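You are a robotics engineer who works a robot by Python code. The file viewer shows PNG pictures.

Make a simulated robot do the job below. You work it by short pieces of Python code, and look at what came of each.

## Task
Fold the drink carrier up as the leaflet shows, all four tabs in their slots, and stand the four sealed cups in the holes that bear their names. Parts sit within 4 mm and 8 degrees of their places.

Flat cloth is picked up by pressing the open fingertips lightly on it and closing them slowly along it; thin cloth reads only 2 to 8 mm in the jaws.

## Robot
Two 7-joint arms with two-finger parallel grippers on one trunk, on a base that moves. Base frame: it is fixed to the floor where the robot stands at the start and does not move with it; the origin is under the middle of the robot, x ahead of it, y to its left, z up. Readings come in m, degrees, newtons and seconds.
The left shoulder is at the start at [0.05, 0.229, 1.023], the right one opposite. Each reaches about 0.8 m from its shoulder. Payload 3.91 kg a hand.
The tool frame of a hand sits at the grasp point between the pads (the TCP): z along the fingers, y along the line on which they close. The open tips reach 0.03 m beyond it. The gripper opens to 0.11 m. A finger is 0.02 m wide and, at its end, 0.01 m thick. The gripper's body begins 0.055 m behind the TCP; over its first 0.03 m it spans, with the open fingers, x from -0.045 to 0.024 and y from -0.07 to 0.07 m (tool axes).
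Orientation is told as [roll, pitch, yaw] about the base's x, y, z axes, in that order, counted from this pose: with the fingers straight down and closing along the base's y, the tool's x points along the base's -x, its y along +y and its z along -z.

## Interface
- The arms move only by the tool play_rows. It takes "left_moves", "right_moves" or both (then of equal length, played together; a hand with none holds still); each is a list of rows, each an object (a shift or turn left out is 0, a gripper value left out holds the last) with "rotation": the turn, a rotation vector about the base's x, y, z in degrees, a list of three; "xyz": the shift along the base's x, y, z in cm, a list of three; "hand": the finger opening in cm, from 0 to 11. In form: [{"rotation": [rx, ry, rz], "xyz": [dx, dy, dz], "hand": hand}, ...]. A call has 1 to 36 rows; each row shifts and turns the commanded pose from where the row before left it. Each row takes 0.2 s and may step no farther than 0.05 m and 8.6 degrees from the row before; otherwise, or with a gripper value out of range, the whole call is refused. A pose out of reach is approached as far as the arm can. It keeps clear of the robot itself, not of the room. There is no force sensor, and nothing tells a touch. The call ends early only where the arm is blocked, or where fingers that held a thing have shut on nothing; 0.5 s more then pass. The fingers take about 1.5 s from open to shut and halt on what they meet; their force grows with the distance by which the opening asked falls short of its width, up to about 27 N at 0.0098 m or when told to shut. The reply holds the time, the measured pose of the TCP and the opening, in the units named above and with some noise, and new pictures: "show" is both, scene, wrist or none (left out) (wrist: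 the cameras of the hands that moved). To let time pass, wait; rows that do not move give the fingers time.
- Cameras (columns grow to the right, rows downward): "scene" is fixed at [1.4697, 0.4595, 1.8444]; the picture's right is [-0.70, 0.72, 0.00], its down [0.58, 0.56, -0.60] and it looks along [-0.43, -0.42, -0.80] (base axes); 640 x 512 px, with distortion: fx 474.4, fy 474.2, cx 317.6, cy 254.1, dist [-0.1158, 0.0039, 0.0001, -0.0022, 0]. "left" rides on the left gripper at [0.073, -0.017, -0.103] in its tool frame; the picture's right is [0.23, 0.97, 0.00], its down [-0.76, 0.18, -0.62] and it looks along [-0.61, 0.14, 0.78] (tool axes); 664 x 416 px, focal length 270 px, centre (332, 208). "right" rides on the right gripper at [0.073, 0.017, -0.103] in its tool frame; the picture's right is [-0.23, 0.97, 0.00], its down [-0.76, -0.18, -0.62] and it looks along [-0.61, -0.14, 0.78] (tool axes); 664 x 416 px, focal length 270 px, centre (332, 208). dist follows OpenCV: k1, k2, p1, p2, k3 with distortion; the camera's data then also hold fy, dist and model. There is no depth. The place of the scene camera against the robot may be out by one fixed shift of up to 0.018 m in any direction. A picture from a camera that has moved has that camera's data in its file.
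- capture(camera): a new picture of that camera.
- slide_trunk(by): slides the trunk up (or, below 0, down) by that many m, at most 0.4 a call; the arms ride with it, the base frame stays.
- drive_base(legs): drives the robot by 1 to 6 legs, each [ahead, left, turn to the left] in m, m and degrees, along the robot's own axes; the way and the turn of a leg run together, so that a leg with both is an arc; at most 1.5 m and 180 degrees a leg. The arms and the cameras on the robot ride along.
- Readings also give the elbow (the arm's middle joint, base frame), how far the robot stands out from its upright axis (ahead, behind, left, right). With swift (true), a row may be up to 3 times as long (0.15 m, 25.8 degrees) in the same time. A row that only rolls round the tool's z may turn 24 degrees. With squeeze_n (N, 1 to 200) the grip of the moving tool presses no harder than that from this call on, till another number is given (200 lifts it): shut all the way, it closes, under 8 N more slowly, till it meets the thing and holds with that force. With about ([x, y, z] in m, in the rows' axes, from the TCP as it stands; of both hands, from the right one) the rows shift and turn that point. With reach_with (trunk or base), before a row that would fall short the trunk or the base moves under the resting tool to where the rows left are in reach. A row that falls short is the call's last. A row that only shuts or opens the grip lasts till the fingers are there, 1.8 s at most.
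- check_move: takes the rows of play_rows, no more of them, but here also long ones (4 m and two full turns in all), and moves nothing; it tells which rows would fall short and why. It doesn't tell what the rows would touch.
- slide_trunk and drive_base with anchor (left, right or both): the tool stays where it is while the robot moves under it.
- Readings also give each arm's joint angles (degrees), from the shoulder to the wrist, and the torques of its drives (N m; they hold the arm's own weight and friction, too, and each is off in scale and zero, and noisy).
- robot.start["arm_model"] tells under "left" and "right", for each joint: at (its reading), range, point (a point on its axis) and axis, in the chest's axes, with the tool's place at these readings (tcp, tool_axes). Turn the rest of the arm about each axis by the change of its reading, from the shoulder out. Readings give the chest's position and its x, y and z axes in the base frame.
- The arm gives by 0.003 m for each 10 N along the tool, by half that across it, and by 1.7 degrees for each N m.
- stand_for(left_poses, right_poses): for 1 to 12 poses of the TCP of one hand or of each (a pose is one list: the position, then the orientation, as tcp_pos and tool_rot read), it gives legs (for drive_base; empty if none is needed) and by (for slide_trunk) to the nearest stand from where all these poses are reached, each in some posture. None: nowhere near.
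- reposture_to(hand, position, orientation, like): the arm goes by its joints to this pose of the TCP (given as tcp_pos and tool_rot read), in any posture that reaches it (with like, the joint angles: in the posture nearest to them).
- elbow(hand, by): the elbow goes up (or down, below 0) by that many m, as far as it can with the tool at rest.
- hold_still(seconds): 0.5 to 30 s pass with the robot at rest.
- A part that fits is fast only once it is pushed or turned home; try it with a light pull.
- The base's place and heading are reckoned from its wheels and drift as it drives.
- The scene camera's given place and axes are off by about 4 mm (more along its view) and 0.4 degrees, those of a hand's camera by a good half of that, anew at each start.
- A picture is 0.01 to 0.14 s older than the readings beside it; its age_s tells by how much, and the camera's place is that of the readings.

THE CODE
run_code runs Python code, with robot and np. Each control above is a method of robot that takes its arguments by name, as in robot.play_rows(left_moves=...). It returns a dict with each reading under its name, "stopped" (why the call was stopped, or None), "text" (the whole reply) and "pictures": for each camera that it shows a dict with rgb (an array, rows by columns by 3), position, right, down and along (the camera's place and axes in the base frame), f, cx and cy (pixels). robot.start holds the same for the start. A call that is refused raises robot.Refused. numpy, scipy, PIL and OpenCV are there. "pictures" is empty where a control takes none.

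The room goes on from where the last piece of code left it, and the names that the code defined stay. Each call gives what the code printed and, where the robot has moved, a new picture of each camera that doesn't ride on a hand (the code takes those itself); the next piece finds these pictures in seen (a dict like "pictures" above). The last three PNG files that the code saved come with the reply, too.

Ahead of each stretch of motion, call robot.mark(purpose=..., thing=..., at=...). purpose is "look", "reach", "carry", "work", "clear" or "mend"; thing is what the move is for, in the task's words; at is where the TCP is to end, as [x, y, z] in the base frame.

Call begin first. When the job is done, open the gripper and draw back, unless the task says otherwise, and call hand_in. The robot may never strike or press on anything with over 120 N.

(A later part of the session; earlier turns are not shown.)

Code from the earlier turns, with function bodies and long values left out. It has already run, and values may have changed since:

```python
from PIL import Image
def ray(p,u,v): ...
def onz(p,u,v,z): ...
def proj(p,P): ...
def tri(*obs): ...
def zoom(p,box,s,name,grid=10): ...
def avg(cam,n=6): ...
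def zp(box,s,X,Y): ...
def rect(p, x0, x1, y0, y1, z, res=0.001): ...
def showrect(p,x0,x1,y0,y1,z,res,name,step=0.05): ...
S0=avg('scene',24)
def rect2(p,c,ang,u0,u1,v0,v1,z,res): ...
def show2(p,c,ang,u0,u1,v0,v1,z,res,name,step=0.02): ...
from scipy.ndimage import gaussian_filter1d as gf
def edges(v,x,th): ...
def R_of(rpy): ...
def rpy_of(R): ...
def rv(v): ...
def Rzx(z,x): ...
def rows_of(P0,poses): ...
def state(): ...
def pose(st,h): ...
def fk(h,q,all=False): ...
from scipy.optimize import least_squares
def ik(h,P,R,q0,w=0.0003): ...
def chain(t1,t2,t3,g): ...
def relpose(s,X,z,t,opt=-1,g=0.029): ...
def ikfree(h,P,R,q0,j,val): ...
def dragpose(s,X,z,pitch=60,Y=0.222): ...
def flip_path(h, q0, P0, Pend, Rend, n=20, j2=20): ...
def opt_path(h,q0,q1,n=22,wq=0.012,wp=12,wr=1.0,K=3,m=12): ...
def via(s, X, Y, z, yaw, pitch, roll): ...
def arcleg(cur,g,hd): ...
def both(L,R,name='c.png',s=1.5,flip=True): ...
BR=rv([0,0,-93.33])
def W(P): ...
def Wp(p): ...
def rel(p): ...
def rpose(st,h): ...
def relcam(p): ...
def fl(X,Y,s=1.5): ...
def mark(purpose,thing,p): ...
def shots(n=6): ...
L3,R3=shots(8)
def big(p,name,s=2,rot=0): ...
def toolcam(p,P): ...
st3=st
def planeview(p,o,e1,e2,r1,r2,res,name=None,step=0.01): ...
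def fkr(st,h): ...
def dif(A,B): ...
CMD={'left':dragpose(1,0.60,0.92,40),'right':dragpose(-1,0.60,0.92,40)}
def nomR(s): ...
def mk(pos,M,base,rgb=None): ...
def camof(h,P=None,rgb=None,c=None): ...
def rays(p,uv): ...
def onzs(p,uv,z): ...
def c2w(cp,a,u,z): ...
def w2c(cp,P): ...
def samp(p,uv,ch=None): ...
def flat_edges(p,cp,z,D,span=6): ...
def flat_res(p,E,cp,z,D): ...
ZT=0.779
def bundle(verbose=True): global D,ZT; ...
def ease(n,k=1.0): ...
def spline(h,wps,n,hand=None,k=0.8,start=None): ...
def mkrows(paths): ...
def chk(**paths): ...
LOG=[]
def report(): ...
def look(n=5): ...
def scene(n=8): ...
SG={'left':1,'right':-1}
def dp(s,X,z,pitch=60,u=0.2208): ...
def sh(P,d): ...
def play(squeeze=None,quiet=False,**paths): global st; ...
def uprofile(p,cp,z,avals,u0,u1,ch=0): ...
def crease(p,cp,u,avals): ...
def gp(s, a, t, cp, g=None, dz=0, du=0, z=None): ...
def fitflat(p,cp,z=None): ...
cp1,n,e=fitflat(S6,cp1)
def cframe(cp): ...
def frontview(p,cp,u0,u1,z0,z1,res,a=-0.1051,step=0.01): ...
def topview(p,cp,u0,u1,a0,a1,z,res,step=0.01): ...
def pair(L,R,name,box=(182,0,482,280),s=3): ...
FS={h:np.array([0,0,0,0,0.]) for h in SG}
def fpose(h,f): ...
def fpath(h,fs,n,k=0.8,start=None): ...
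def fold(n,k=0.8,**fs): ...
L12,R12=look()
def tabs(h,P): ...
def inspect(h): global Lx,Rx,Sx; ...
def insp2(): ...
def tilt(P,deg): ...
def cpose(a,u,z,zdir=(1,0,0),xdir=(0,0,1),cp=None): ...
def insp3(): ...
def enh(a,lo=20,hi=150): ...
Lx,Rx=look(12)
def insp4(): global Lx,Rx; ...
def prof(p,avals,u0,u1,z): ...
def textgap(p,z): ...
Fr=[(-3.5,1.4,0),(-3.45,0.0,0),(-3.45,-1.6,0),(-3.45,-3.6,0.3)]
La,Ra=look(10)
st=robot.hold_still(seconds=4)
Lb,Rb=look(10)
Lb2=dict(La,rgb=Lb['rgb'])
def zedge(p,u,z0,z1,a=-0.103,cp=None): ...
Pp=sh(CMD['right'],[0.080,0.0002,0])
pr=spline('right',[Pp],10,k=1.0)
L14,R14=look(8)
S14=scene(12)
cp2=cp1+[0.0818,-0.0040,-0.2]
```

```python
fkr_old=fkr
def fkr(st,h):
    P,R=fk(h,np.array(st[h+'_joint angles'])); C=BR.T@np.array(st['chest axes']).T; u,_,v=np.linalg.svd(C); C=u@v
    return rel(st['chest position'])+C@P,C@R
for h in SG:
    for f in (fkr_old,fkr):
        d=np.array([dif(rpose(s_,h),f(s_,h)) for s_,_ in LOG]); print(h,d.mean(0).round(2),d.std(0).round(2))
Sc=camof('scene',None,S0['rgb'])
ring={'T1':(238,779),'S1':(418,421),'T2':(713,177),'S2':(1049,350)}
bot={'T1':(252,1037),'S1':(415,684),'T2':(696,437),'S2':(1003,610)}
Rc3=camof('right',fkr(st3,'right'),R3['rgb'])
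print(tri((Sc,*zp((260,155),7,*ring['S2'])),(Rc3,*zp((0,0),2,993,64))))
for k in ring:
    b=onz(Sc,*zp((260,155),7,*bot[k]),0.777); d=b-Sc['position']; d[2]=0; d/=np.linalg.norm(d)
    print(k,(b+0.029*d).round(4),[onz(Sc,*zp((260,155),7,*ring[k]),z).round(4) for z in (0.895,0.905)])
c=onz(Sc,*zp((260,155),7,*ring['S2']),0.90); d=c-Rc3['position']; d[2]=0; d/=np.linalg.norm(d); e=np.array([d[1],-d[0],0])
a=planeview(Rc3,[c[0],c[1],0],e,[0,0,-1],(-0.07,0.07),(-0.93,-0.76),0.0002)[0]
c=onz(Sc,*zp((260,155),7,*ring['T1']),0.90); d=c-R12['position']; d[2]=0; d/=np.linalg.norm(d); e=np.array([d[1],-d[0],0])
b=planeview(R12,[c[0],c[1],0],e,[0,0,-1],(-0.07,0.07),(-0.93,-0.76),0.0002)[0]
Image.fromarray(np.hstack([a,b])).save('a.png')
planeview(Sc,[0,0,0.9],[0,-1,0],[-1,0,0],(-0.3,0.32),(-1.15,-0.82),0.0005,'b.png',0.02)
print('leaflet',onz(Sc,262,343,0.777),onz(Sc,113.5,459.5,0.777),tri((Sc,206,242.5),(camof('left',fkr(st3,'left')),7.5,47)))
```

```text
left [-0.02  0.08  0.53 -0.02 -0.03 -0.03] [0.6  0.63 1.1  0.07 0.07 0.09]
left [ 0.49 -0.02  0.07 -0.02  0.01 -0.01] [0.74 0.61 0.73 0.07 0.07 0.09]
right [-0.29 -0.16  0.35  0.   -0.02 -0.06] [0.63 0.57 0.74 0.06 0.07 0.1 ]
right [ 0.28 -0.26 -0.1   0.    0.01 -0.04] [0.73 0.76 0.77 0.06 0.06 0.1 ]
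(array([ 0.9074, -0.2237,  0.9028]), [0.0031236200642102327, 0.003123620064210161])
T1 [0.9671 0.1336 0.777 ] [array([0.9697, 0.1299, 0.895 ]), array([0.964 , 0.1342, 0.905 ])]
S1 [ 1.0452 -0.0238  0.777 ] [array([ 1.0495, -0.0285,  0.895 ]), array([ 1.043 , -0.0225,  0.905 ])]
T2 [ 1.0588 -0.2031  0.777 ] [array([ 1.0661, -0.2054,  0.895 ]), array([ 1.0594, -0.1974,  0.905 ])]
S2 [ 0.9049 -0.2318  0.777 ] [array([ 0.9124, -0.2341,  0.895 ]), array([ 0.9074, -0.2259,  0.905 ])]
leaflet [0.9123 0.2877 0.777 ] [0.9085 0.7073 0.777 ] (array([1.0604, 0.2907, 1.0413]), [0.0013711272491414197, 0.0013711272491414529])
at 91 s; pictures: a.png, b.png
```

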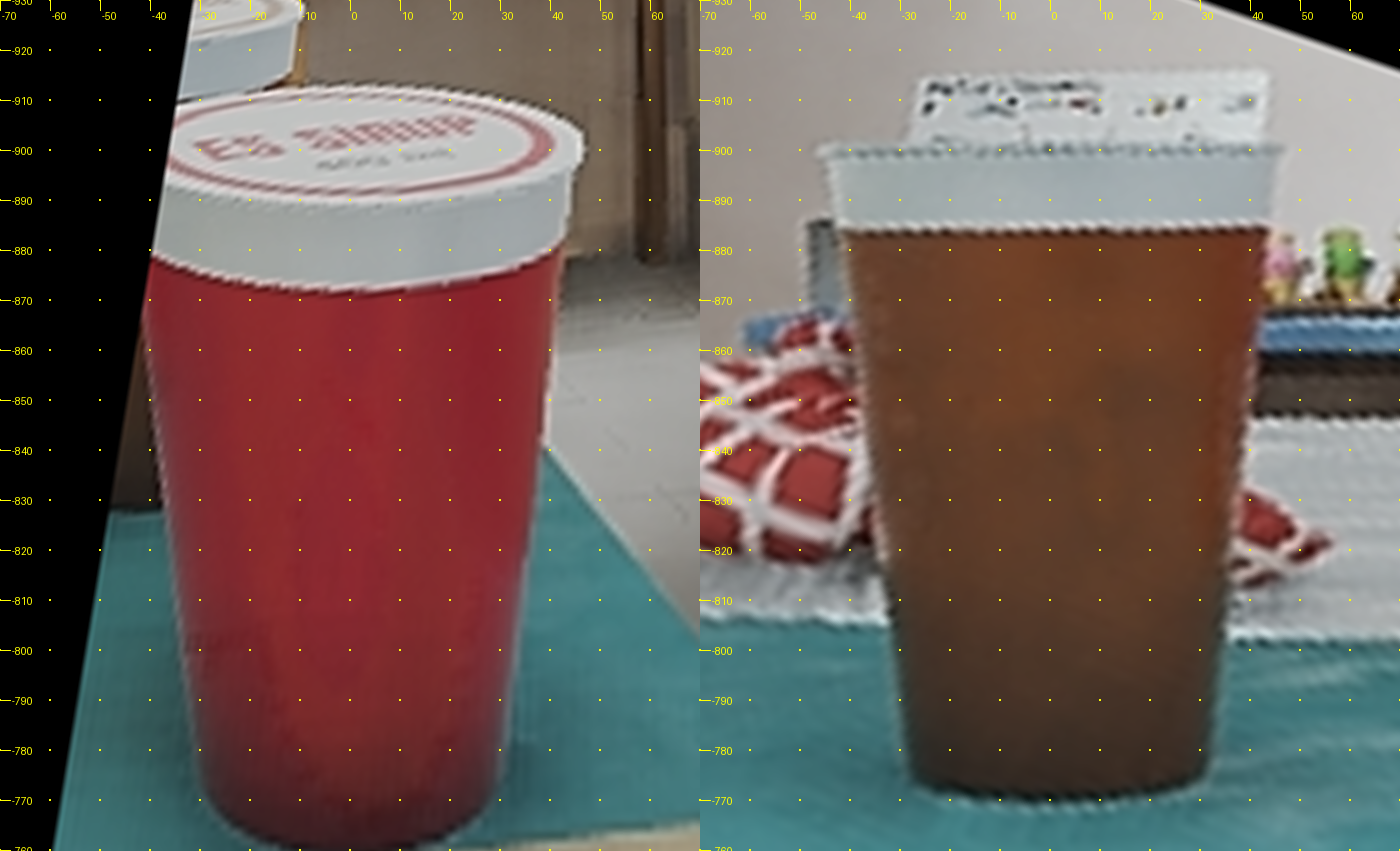

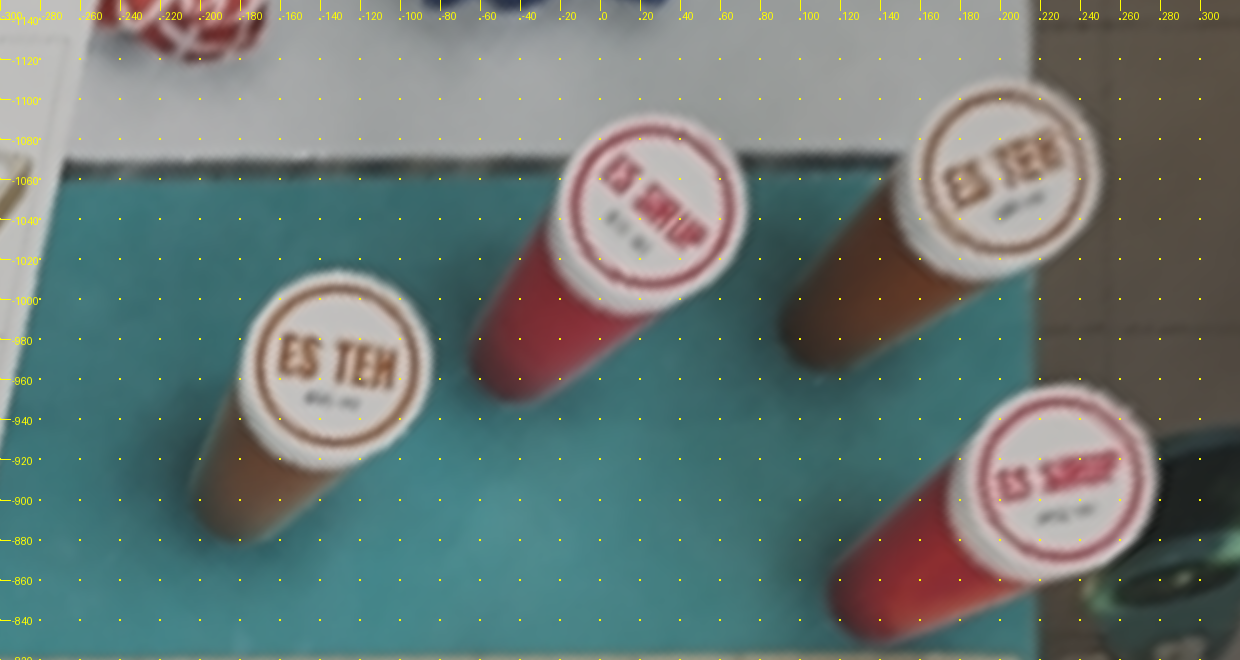

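```python
CUP={'T1':np.array([0.967,0.132]),'S1':np.array([1.046,-0.0255]),'T2':np.array([1.063,-0.2014]),'S2':np.array([0.910,-0.230])}
cp2=np.array([0.7295,0.0183,0.2])
def hole(name,cp=None):
    cp=cp2 if cp is None else cp
    return c2w(cp,52.0*(1 if name[1]=='f' else -1),60.2*(1 if name[0]=='T' else -1),0)[:2]
def hp(xy,z,pitch=50,yaw=0): return (np.array([xy[0],xy[1],z]),rv([0,0,yaw])@rv([0,pitch,0])@Rzx([1,0,0],[0,0,1]))
def job(c,hl,y0,y1,pitch): return [hp(CUP[c]-[0.04,0],0.97,pitch,y0),hp(CUP[c],0.897,pitch,y0),hp(CUP[c]-[0.02,0],0.99,pitch,y0),hp(hole(hl),0.99,pitch,y1),hp(hole(hl),0.90,pitch,y1),hp(hole(hl),0.99,pitch,y1)]
for Dv in ([0.33,-0.02,0],[0.33,-0.02,0.1]):
  for pitch in (45,):
    for h,jobs in (('left',[('T1','Tf',-10,-30),('S1','Sn',-25,-50)]),('right',[('S2','Sf',5,35),('T2','Tn',5,50)]),('right',[('S2','Sf',5,35),('S1','Sn',20,45)])):
        ps=[hp([0.85,SG[h]*0.18],1.0,pitch,0)]+sum([job(*j,pitch) for j in jobs],[])
        print(Dv,pitch,h,chk(**{h:[sh(p,-np.array(Dv)) for p in ps]})[:330])
print(chk(left=[hp([0.62,0.018],0.89,30),hp([0.70,0.018],0.865,45)]))
```

```text
[0.33, -0.02, 0] 45 left every row is in reach
[0.33, -0.02, 0] 45 right every row is in reach
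[0.33, -0.02, 0] 45 right every row is in reach
[0.33, -0.02, 0.1] 45 left every row is in reach
[0.33, -0.02, 0.1] 45 right right hand would fall short: row 6, 11, 12, 13 (row 6: the arm would meet the other arm; short by 0.004 m and 0.0 degrees; the last pose is in reach with the trunk moved by -0.05 m; with reach_with the robot looks for a place from which the rows are in reach)
[0.33, -0.02, 0.1] 45 right right hand would fall short: row 6, 12, 13 (row 6: the arm would meet the other arm; short by 0.004 m and 0.0 degrees; another posture of the arm reaches the last pose; with reach_with the robot looks for a place from which the rows are in reach)
every row is in reach
at 91 s; pictures: scene
```

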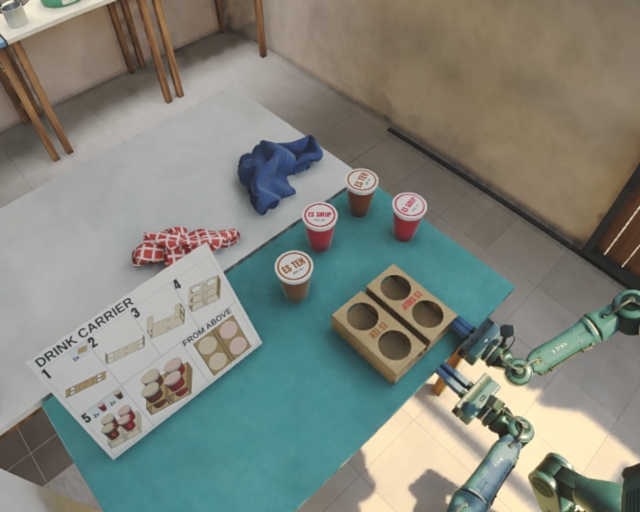

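```python
def fkr(st,h):
    P,R=fk(h,np.array(st[h+'_joint angles'])); C=BR.T@np.array(st['chest axes']).T; u,_,v=np.linalg.svd(C); C=u@v
    c=rel(st['chest position']); o=rel(list(st['robot x, y, heading'][:2])+[0])+[0.0011,0.0004,0]
    return np.array([(c[0]+o[0])/2,(c[1]+o[1])/2,c[2]])+C@P,C@R
HR=hp([0.52,-0.21],0.99,45,5)
mark('clear','drink carrier',HR[0])
ok=play(right=[CMD['right']+(1.6,)],quiet=True)
P0=CMD['right']
pr=spline('right',[sh(P0,[-0.022,0,0.001]),sh(P0,[-0.042,-0.002,0.003]),hp([0.565,-0.12],0.84,8,1),HR],13,k=0.7)
pr[7]=pr[7][:2]+(11.0,)
pl=spline('left',[hp([0.548,0.027],0.855,14),hp([0.615,0.023],0.895,34),hp([0.700,0.0178],0.879,45)],13,k=0.9)
mark('reach','inner walls of the drink carrier',[0.70,0.0178,0.864])
c=chk(left=pl,right=pr); print(c)
if ok and 'every' in c: play(left=pl,right=pr)
L15,R15=look(8)
big(L15,'a.png');big(R15,'b.png',1.5)
Image.fromarray(topview(L15,cp2,-0.14,0.14,-0.07,0.12,0.8395,0.00025,0.01)).save('c.png')
```

```text
every row is in reach
t 95.4 chest [0.0011 0.0002 1.0227] [-0.243, 0.26]
left cmd [0.7    0.0178 0.879 ] read-cmd [-0.47  1.97 -0.8  -0.14  0.1  -0.11] fk-cmd [-0.35  0.4  -1.41 -0.14  0.03 -0.03] open 0.0085 
    q [81.6, 4.7, -75.6, 56.7, 39.8, -68.3, -124.9] tau [12.52, -1.02, 3.02, 3.18, -0.93, 0.39, 0.01]
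right cmd [ 0.52 -0.21  0.99] read-cmd [-2.25  0.42  0.8  -0.07 -0.01 -0.24] fk-cmd [-1.23 -0.39  0.56  0.06 -0.12 -0.17] open 0.1096 
    q [107.4, 56.4, -90.5, 117.9, 66.6, -73.7, -119.3] tau [8.25, -1.88, 6.49, -1.05, -0.65, 0.28, 0.07]
at 95 s; pictures: scene, a.png, b.png, c.png
```

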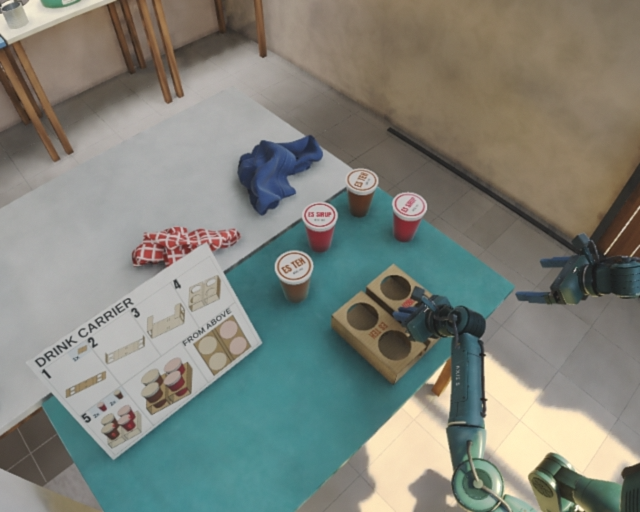

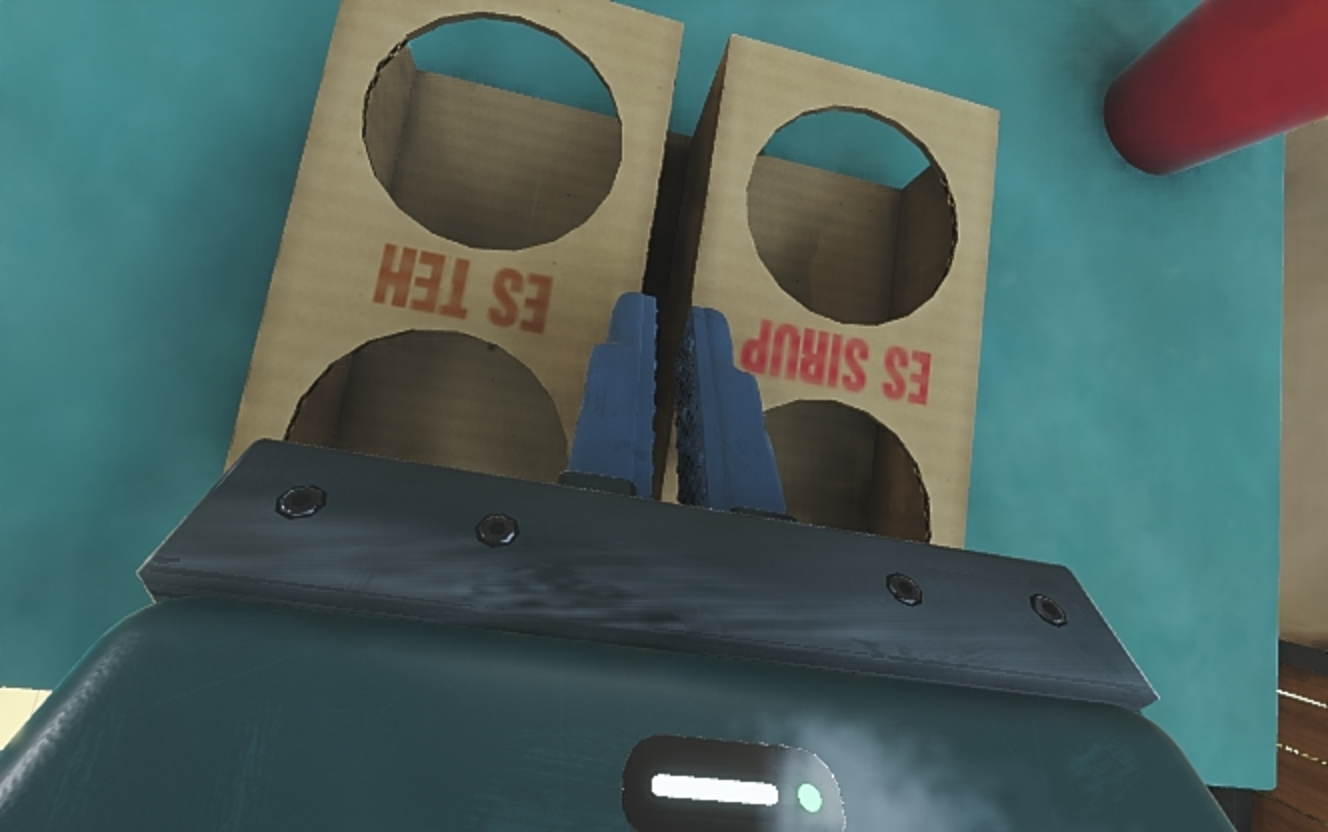

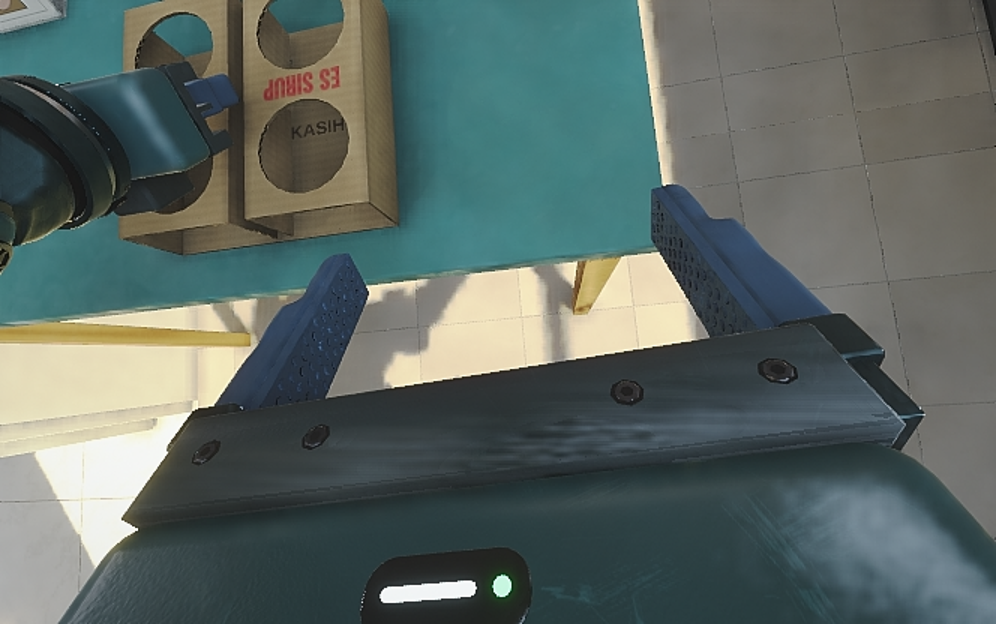

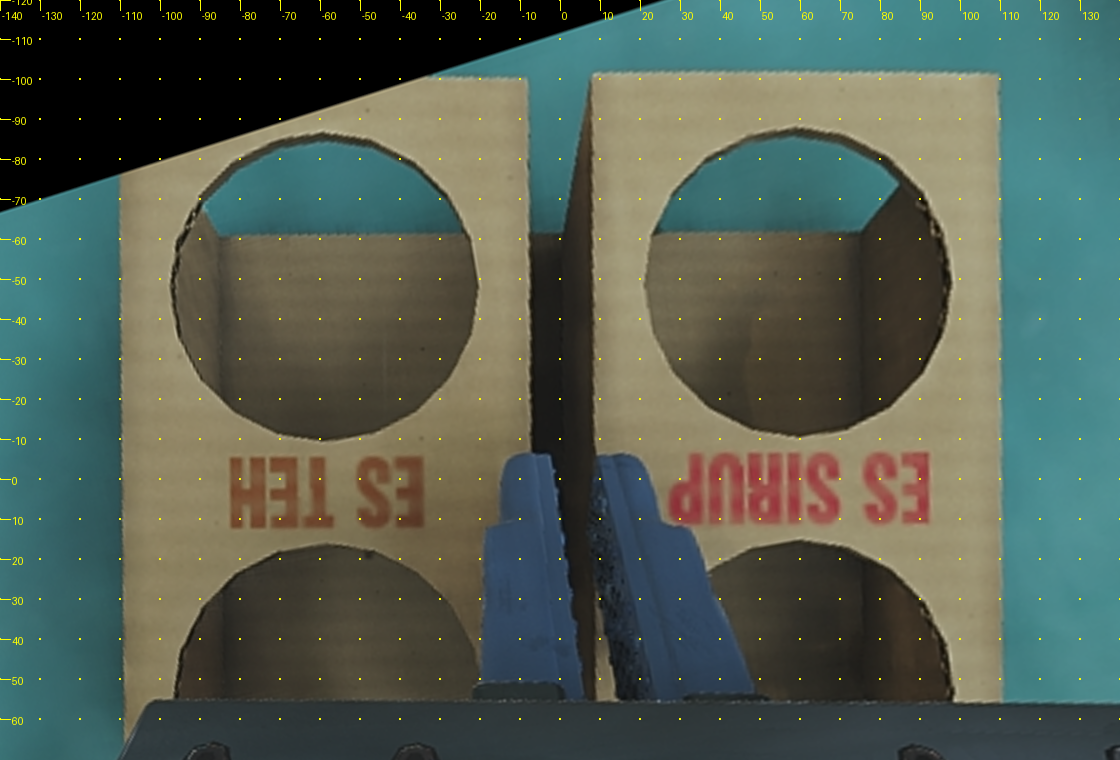

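```python
mark('work','tabs of the drink carrier',[0.703,0.0172,0.8635])
pl=spline('left',[hp([0.703,0.0172],0.8635,45)],5,1.4); pl+=[pl[-1][:2]]
ok=play(left=pl)
L16,R16=look(8)
Image.fromarray(topview(L16,cp2,-0.14,0.14,-0.07,0.12,0.8373,0.00025,0.01)).save('c.png')
Image.fromarray(np.vstack([frontview(p,cp2,-0.135,0.135,0.765,0.865,0.0002,a=-0.107) for p in (R15,R16)])).save('a.png')
```

```text
t 96.7 chest [0.0008 0.0004 1.0236] [-0.243, 0.26]
left cmd [0.703  0.0172 0.8635] read-cmd [-1.51  1.68  4.   -0.07 -0.4  -0.04] fk-cmd [ 0.12  1.8   5.5  -0.03 -0.43  0.05] open 0.0143 
    q [80.7, 4.3, -76.0, 55.5, 38.8, -66.8, -124.7] tau [9.02, -1.71, 1.72, 2.65, 0.44, 0.24, 0.06]
right cmd [ 0.52 -0.21  0.99] read-cmd [-1.53  0.06  0.5   0.09 -0.19 -0.2 ] fk-cmd [-1.59 -0.02  1.48  0.07 -0.18 -0.23] open 0.1096 
    q [107.4, 56.4, -90.6, 118.0, 66.5, -73.7, -119.1] tau [7.87, -1.23, 6.49, -0.99, -0.57, 0.34, 0.05]
at 97 s; pictures: scene, c.png, a.png
```

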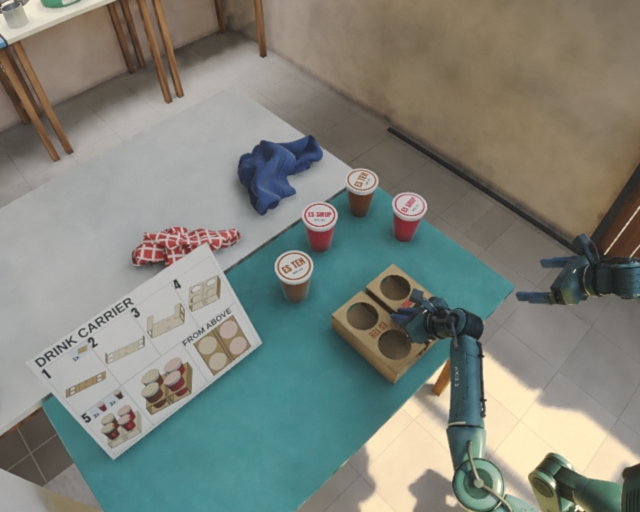

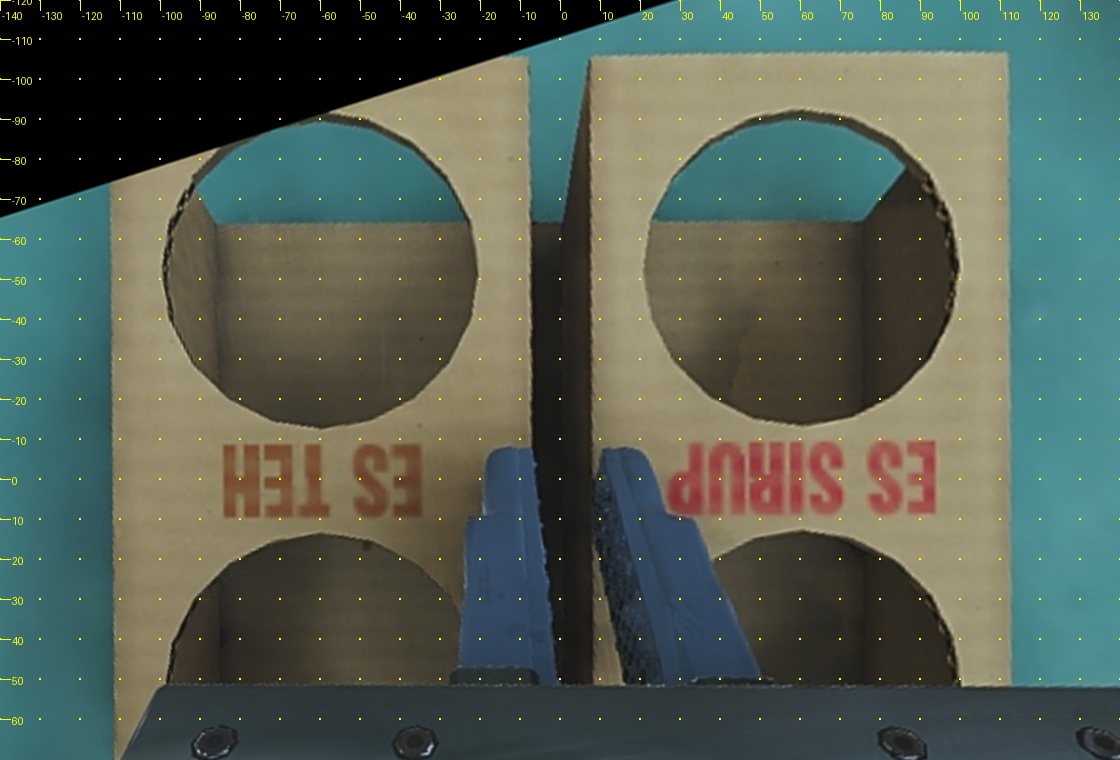

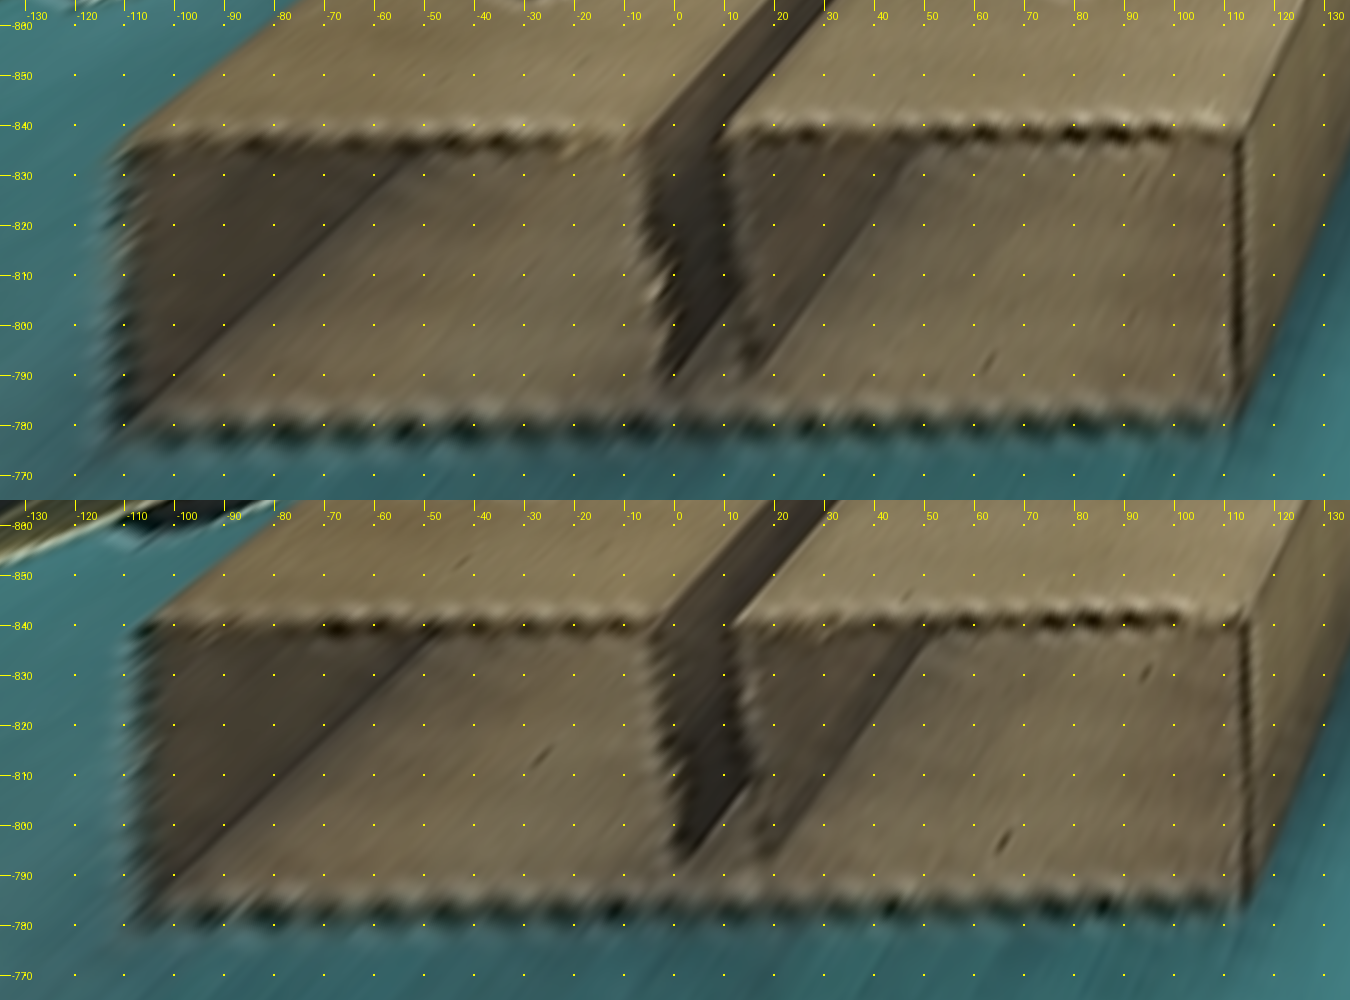

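```python
HL=hp([0.585,0.16],0.99,45,-10)
mark('reach','ES TEH cup',[0.967,0.132,0.897])
pl=spline('left',[hp([0.700,0.018],0.89,45),HL],9); pl[2]=pl[2][:2]+(11.0,)
c=chk(left=pl); print(c)
ok='every' in c and play(left=pl)
if ok:
    st=robot.drive_base(legs=[[0.33,-0.02,0.0]]); print(st['text'],st['stopped'])
    CMD_before=dict(CMD)
    for h in SG: CMD[h]=fkr(st,h)
    report()
L17,R17=look(8); S17=scene(10)
big(L17,'a.png');big(R17,'b.png')
```

```text
every row is in reach
t 99.0 chest [0.0013 0.0007 1.0233] [-0.243, 0.26]
left cmd [0.585 0.16  0.99 ] read-cmd [ 0.15  0.76 -0.6   0.12 -0.12 -0.03] fk-cmd [ 0.19  0.21  0.38  0.08 -0.21 -0.13] open 0.11 
    q [84.3, 40.0, -63.8, 101.7, 56.5, -82.0, -134.1] tau [9.89, -0.07, 4.28, 1.33, -0.63, 0.59, -0.06]
right cmd [ 0.52 -0.21  0.99] read-cmd [-0.73  0.01 -0.8  -0.   -0.   -0.37] fk-cmd [-1.38  0.    0.5   0.01 -0.11 -0.17] open 0.1096 
    q [107.4, 56.4, -90.6, 118.0, 66.5, -73.7, -119.2] tau [8.37, -1.98, 6.45, -1.02, -0.58, 0.27, 0.07]
t: 101.3
left_tcp_pos: [1.0584, 0.0082, 0.99]
left_tool_rot: [-0.2, 45.1, 76.4]
left_opening: 0.11
left_joint angles: [84.3, 39.9, -63.8, 101.6, 56.5, -82.1, -134.2]
left_joint torques: [10.01, 0.54, 3.98, 1.07, -0.84, 0.55, -0.03]
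left_elbow: [1.3321, 0.2769, 1.0063]
right_tcp_pos: [0.6917, 0.0981, 0.9893]
right_tool_rot: [0.0, 45.0, 91.3]
right_opening: 0.1096
right_joint angles: [107.4, 56.4, -90.6, 118.0, 66.5, -73.7, -119.2]
right_joint torques: [8.35, -1.08, 6.51, -1.02, -0.59, 0.35, 0.05]
right_elbow: [0.4428, 0.4009, 1.08]
trunk travel left (down, up): [-0.243, 0.26]
robot x, y, heading: [0.9328, 0.6038, -93.2]
stands out: [0.623, 0.295, 0.485, 0.536]
chest position: [0.9332, 0.6013, 1.0239]
chest axes: [[-0.0593, -0.9982, -0.0003], [0.9982, -0.0593, 0.0001], [-0.0001, -0.0003, 1.0]] None
t 101.3 chest [ 0.3337 -0.0208  1.0239] [-0.243, 0.26]
left cmd [0.9173 0.1381 0.9906] read-cmd [ 1.22  0.58 -0.57 -0.06 -0.01  0.08] fk-cmd [ 0.  0.  0. -0. -0.  0.] open 0.11 
    q [84.3, 39.9, -63.8, 101.6, 56.5, -82.1, -134.2] tau [10.01, 0.54, 3.98, 1.07, -0.84, 0.55, -0.03]
right cmd [ 0.8502 -0.2318  0.9909] read-cmd [-0.2  -0.79 -1.65 -0.01  0.1  -0.15] fk-cmd [ 0.  0.  0.  0. -0. -0.] open 0.1096 
    q [107.4, 56.4, -90.6, 118.0, 66.5, -73.7, -119.2] tau [8.35, -1.08, 6.51, -1.02, -0.59, 0.35, 0.05]
at 101 s; pictures: scene, a.png, b.png
```

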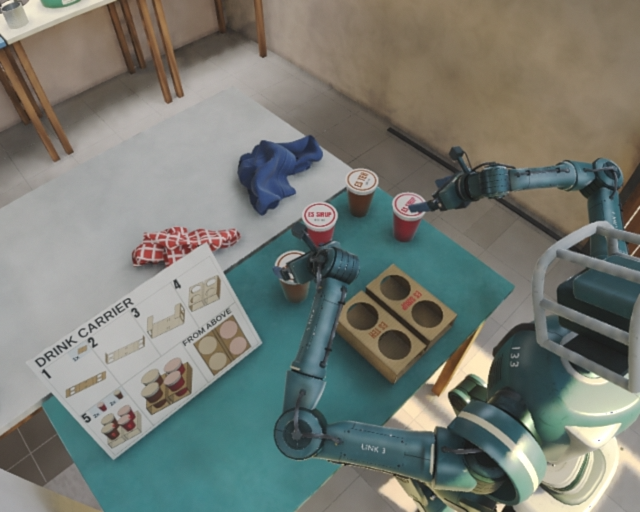

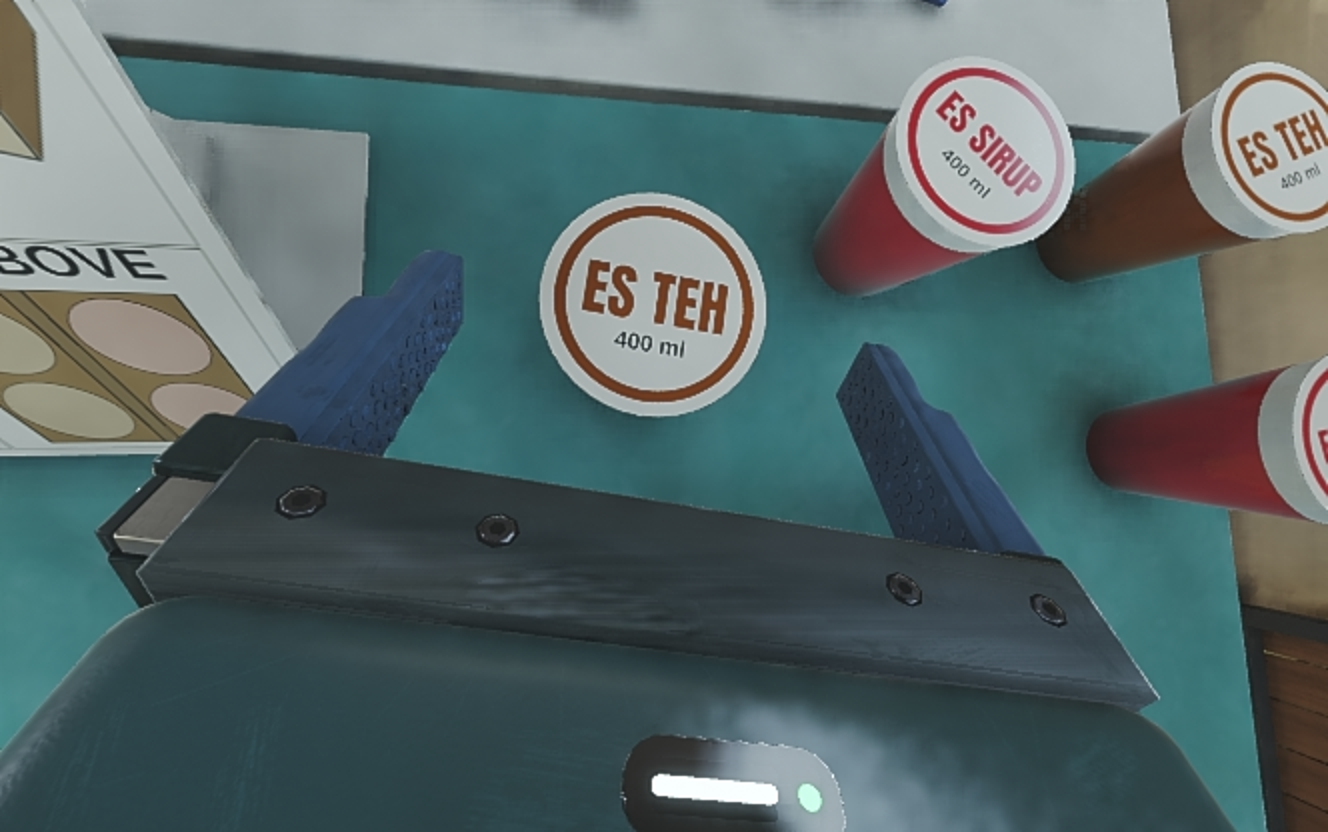

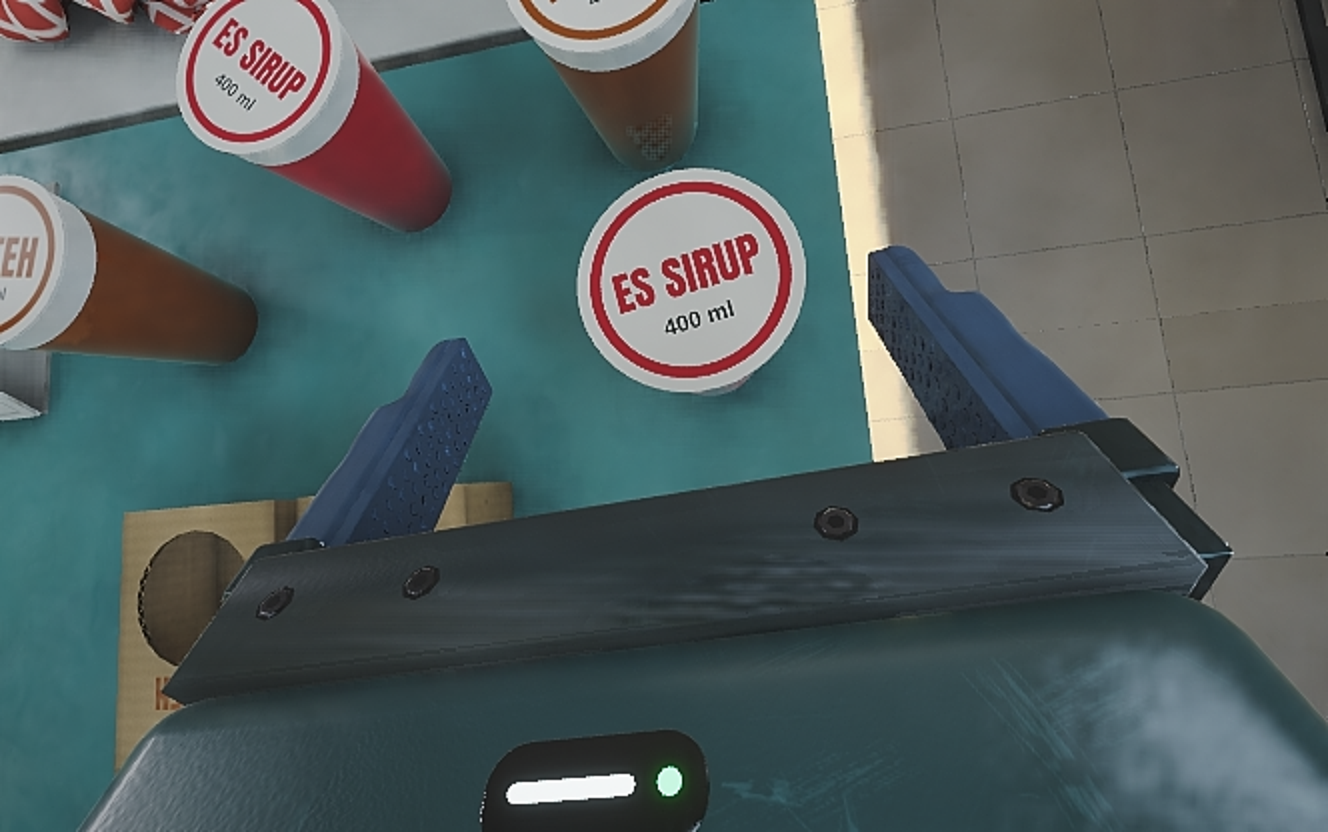

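```python
def ringpts(p,c,z,r,span=0.005):
    pts=[];rs=np.linspace(r-span,r+span,41)
    for t in np.radians(np.arange(0,360,6)):
        P=np.stack([c[0]+rs*np.cos(t),c[1]+rs*np.sin(t),z+0*rs],1); uv=proj(p,P); col=samp(p,uv)
        if np.isnan(col).any(): continue
        d=col[:,0]-col[:,2]
        if d.max()<35 or col[:4,1].max()<115 or col[-6:,1].max()<115: continue
        w=np.clip(d-0.5*d.max(),0,None)
        if w[0]>0 or w[-1]>0: continue
        pts.append((uv*w[:,None]).sum(0)/w.sum())
    return np.array(pts)
def fitring(p,c,z=0.9005,r=0.0400,freez=False):
    c=np.array(c,float)
    for it in range(4):
        uv=ringpts(p,c,z,r)
        if len(uv)<8: return None
        def f(x):
            P=onzs(p,uv,x[2] if freez else z); return (np.hypot(P[:,0]-x[0],P[:,1]-x[1])-(r if freez else x[2]))*1000
        s=least_squares(f,[*c,z if freez else r],loss='soft_l1',f_scale=0.3,x_scale=0.001); c=s.x[:2]
        if freez: z=s.x[2]
        else: r=s.x[2]
    return s.x.round(4),len(uv),round(float(np.sqrt(np.mean(s.fun**2))),2)
for k in CUP: print(k,'scene',fitring(Sc,CUP[k]),'\n   L',fitring(L17,CUP[k]),'R',fitring(R17,CUP[k]))
Image.fromarray(topview(R17,cp2,-0.14,0.14,-0.07,0.13,0.8385,0.00025,0.01)).save('c.png')
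```

```text
T1 scene None 
   L (array([0.9688, 0.1267, 0.0391]), 60, 0.04) R (array([0.9695, 0.1309, 0.0391]), 24, 0.03)
S1 scene None 
   L (array([ 1.0482, -0.0322,  0.039 ]), 41, 0.04) R (array([ 1.049 , -0.0277,  0.0389]), 47, 0.04)
T2 scene None 
   L (array([ 1.0647, -0.2088,  0.039 ]), 42, 0.05) R None
S2 scene None 
   L None R (array([ 0.9111, -0.2319,  0.0391]), 60, 0.04)
at 101 s; pictures: c.png
```

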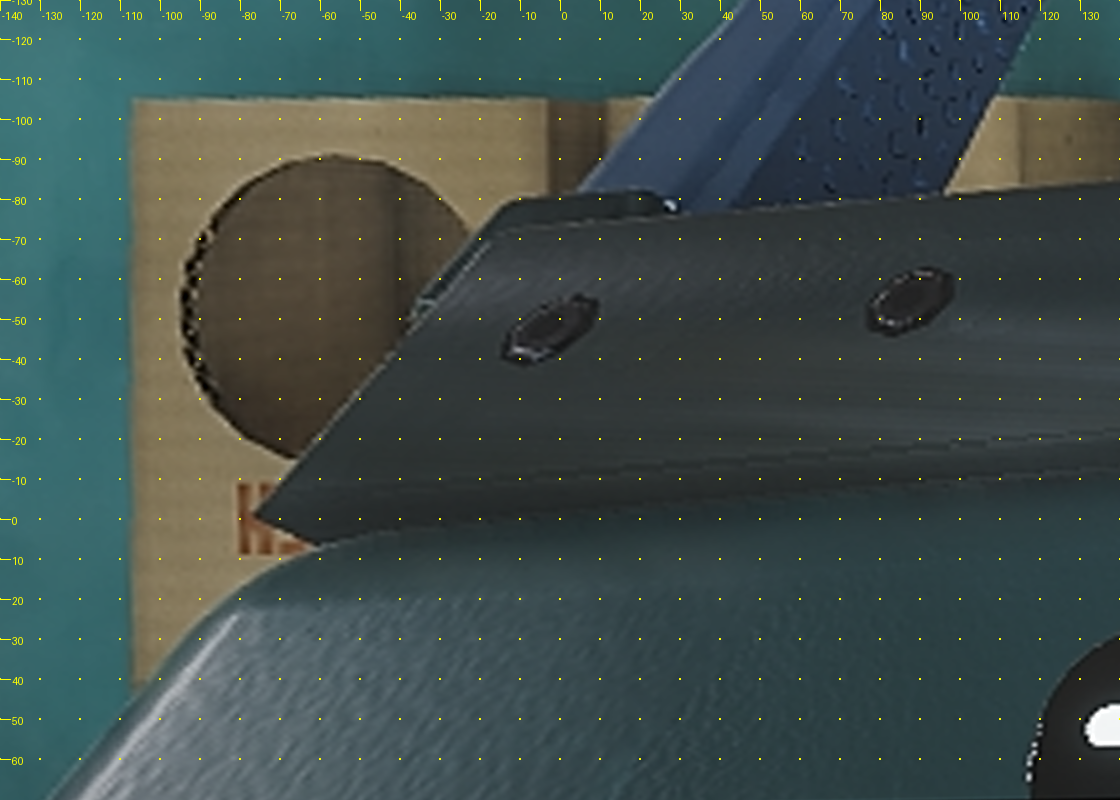

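```python
CUP={'T1':np.array([0.9684,0.127]),'S1':np.array([1.0472,-0.0301]),'T2':np.array([1.0635,-0.2055]),'S2':np.array([0.9107,-0.2321])}
ZL=0.902; ZG=0.8995; RR=0.0388
def back(xy,yaw,d): return np.array(xy)-d*np.array([np.cos(np.radians(yaw)),np.sin(np.radians(yaw))])
def appr(c,yaw): return [hp(back(CUP[c],yaw,0.024),ZG+0.04,45,yaw),hp(CUP[c],ZG,45,yaw)]
mark('reach','ES TEH cup and ES SIRUP cup',[*CUP['T1'],ZG])
pl=spline('left',appr('T1',-10),8); pr=spline('right',appr('S2',5),8)
c=chk(left=pl,right=pr); print(c)
ok='every' in c and play(left=pl,right=pr)
L18,R18=look(4)
fL=fitring(L18,CUP['T1'],ZL,RR,True); fR=fitring(R18,CUP['S2'],ZL,RR,True); print(fL,fkr(st,'left')[0],fR,fkr(st,'right')[0])
if ok and fL and fR and np.linalg.norm(fL[0]-fkr(st,'left')[0])<0.006 and np.linalg.norm(fR[0]-fkr(st,'right')[0])<0.006:
    play(squeeze=15,**{h:[CMD[h]+(0.0,)] for h in SG})
    L18,R18=look(4); print(fitring(L18,CUP['T1'],ZL,RR,True),fkr(st,'left')[0],fitring(R18,CUP['S2'],ZL,RR,True),fkr(st,'right')[0])
both(L18,R18,s=1.3,flip=False)
```

```text
every row is in reach
t 103.4 chest [ 0.3341 -0.0207  1.0239] [-0.243, 0.26]
left cmd [0.9684 0.127  0.8995] read-cmd [-0.78  0.62  0.6   0.05 -0.11 -0.3 ] fk-cmd [ 0.78  0.12  0.27  0.17 -0.14 -0.14] open 0.11 
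    q [76.3, 35.2, -68.6, 91.0, 48.1, -69.8, -135.8] tau [10.89, 0.57, 4.25, 2.55, -0.79, 0.53, -0.01]
right cmd [ 0.9107 -0.2321  0.8995] read-cmd [ 1.19  0.48 -0.7  -0.   -0.   -0.37] fk-cmd [ 1.13  0.24  1.33  0.06 -0.15 -0.14] open 0.1096 
    q [95.7, 51.2, -95.2, 107.2, 54.7, -62.0, -118.6] tau [9.38, -0.42, 7.09, -0.32, -0.59, 0.33, 0.11]
(array([0.9686, 0.1268, 0.9029]), 36, 0.03) [0.9692 0.1271 0.8998] (array([ 0.9105, -0.2318,  0.9034]), 35, 0.04) [ 0.9118 -0.2319  0.9008]
t 104.7 chest [ 0.3342 -0.0207  1.0239] [-0.243, 0.26]
left cmd [0.9684 0.127  0.8995] read-cmd [-0.79  0.72  0.6   0.03 -0.21 -0.1 ] fk-cmd [ 0.61  0.12 -0.75  0.17 -0.04 -0.14] open 0.0896 
    q [76.2, 35.2, -68.6, 91.0, 48.1, -69.8, -135.8] tau [10.9, 0.46, 4.28, 2.67, -0.67, 0.56, -0.04]
right cmd [ 0.9107 -0.2321  0.8995] read-cmd [ 1.3   0.38 -0.8   0.07  0.01 -0.3 ] fk-cmd [ 1.16  0.12  0.59  0.01 -0.14 -0.14] open 0.0892 
    q [95.6, 51.2, -95.2, 107.2, 54.6, -62.0, -118.6] tau [9.44, -0.33, 7.13, -0.29, -0.48, 0.38, 0.04]
(array([0.9685, 0.1268, 0.9018]), 30, 0.03) [0.969  0.1271 0.8987] (array([ 0.9105, -0.2318,  0.9026]), 31, 0.04) [ 0.9119 -0.232   0.9001]
at 105 s; pictures: scene, c.png
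```

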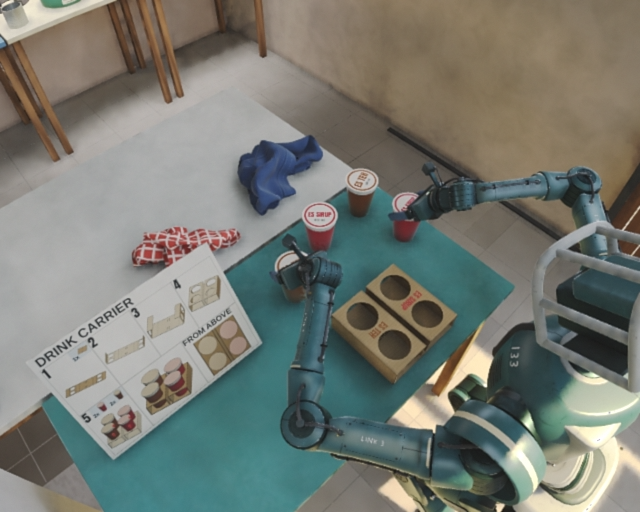

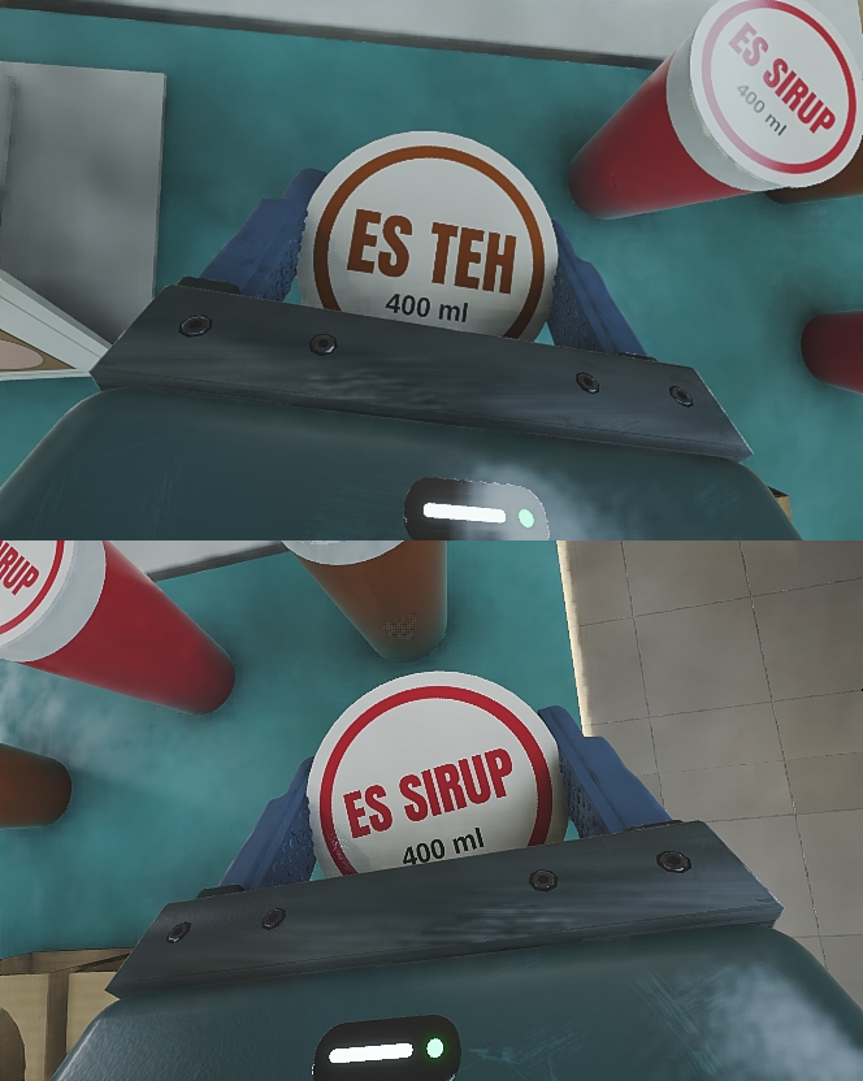

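```python
cp3=np.array([0.7298,0.0148,0.0]); ZH=0.978
mark('carry','ES TEH cup',[*hole('Tf',cp3),ZG+0.003])
pl=spline('left',[hp(CUP['T1']-[0.002,0],ZG+0.025,45,-10),hp([0.925,0.116],0.975,45,-15),hp([0.85,0.094],0.987,45,-23),hp(hole('Tf',cp3),ZH,45,-30)],14,k=1)
pr=spline('right',[hp(CUP['S2']-[0.002,0],ZG+0.025,45,5),hp([0.875,-0.212],0.972,45,12),hp([0.80,-0.165],0.985,45,27)],14,k=1)
c=chk(left=pl,right=pr); print(c)
ok='every' in c and play(left=pl,right=pr)
L19,R19=look(6); S19=scene(10)
big(L19,'a.png');big(R19,'b.png')
print(fitring(L19,CMD['left'][0][:2],CMD['left'][0][2]+0.002,RR,True),fkr(st,'left')[0],fitring(R19,CMD['right'][0][:2],CMD['right'][0][2]+0.002,RR,True),fkr(st,'right')[0])
Image.fromarray(np.hstack([topview(p,cp3,-0.13,0.13,-0.12,0.12,0.840,0.00035,0.02) for p in (L19,R19)])).save('c.png')
```

```text
every row is in reach
t 108.5 chest [ 0.334  -0.02    1.0212] [-0.243, 0.26]
left cmd [0.7818 0.075  0.978 ] read-cmd [ 1.51  0.93 -0.5  -0.01  0.12  0.36] fk-cmd [ 1.1   0.01 -0.44 -0.1   0.16  0.34] open 0.0895 
    q [81.2, 44.9, -60.3, 127.9, 64.9, -83.1, -131.2] tau [8.98, 0.64, 4.6, -0.03, -1.49, 0.78, 0.01]
right cmd [ 0.8   -0.165  0.985] read-cmd [ 1.09  0.76 -0.3  -0.05  0.09  0.13] fk-cmd [ 0.08 -0.81 -1.44 -0.13 -0.01  0.05] open 0.0891 
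    q [105.9, 56.9, -87.5, 125.9, 74.2, -65.4, -131.8] tau [8.98, -0.8, 7.76, -1.37, -0.87, 0.68, 0.07]
(array([0.7823, 0.0748, 0.9807]), 34, 0.04) [0.7829 0.075  0.9776] (array([ 0.7987, -0.1662,  0.9861]), 27, 0.02) [ 0.8001 -0.1658  0.9836]
at 109 s; pictures: scene, a.png, b.png, c.png
```

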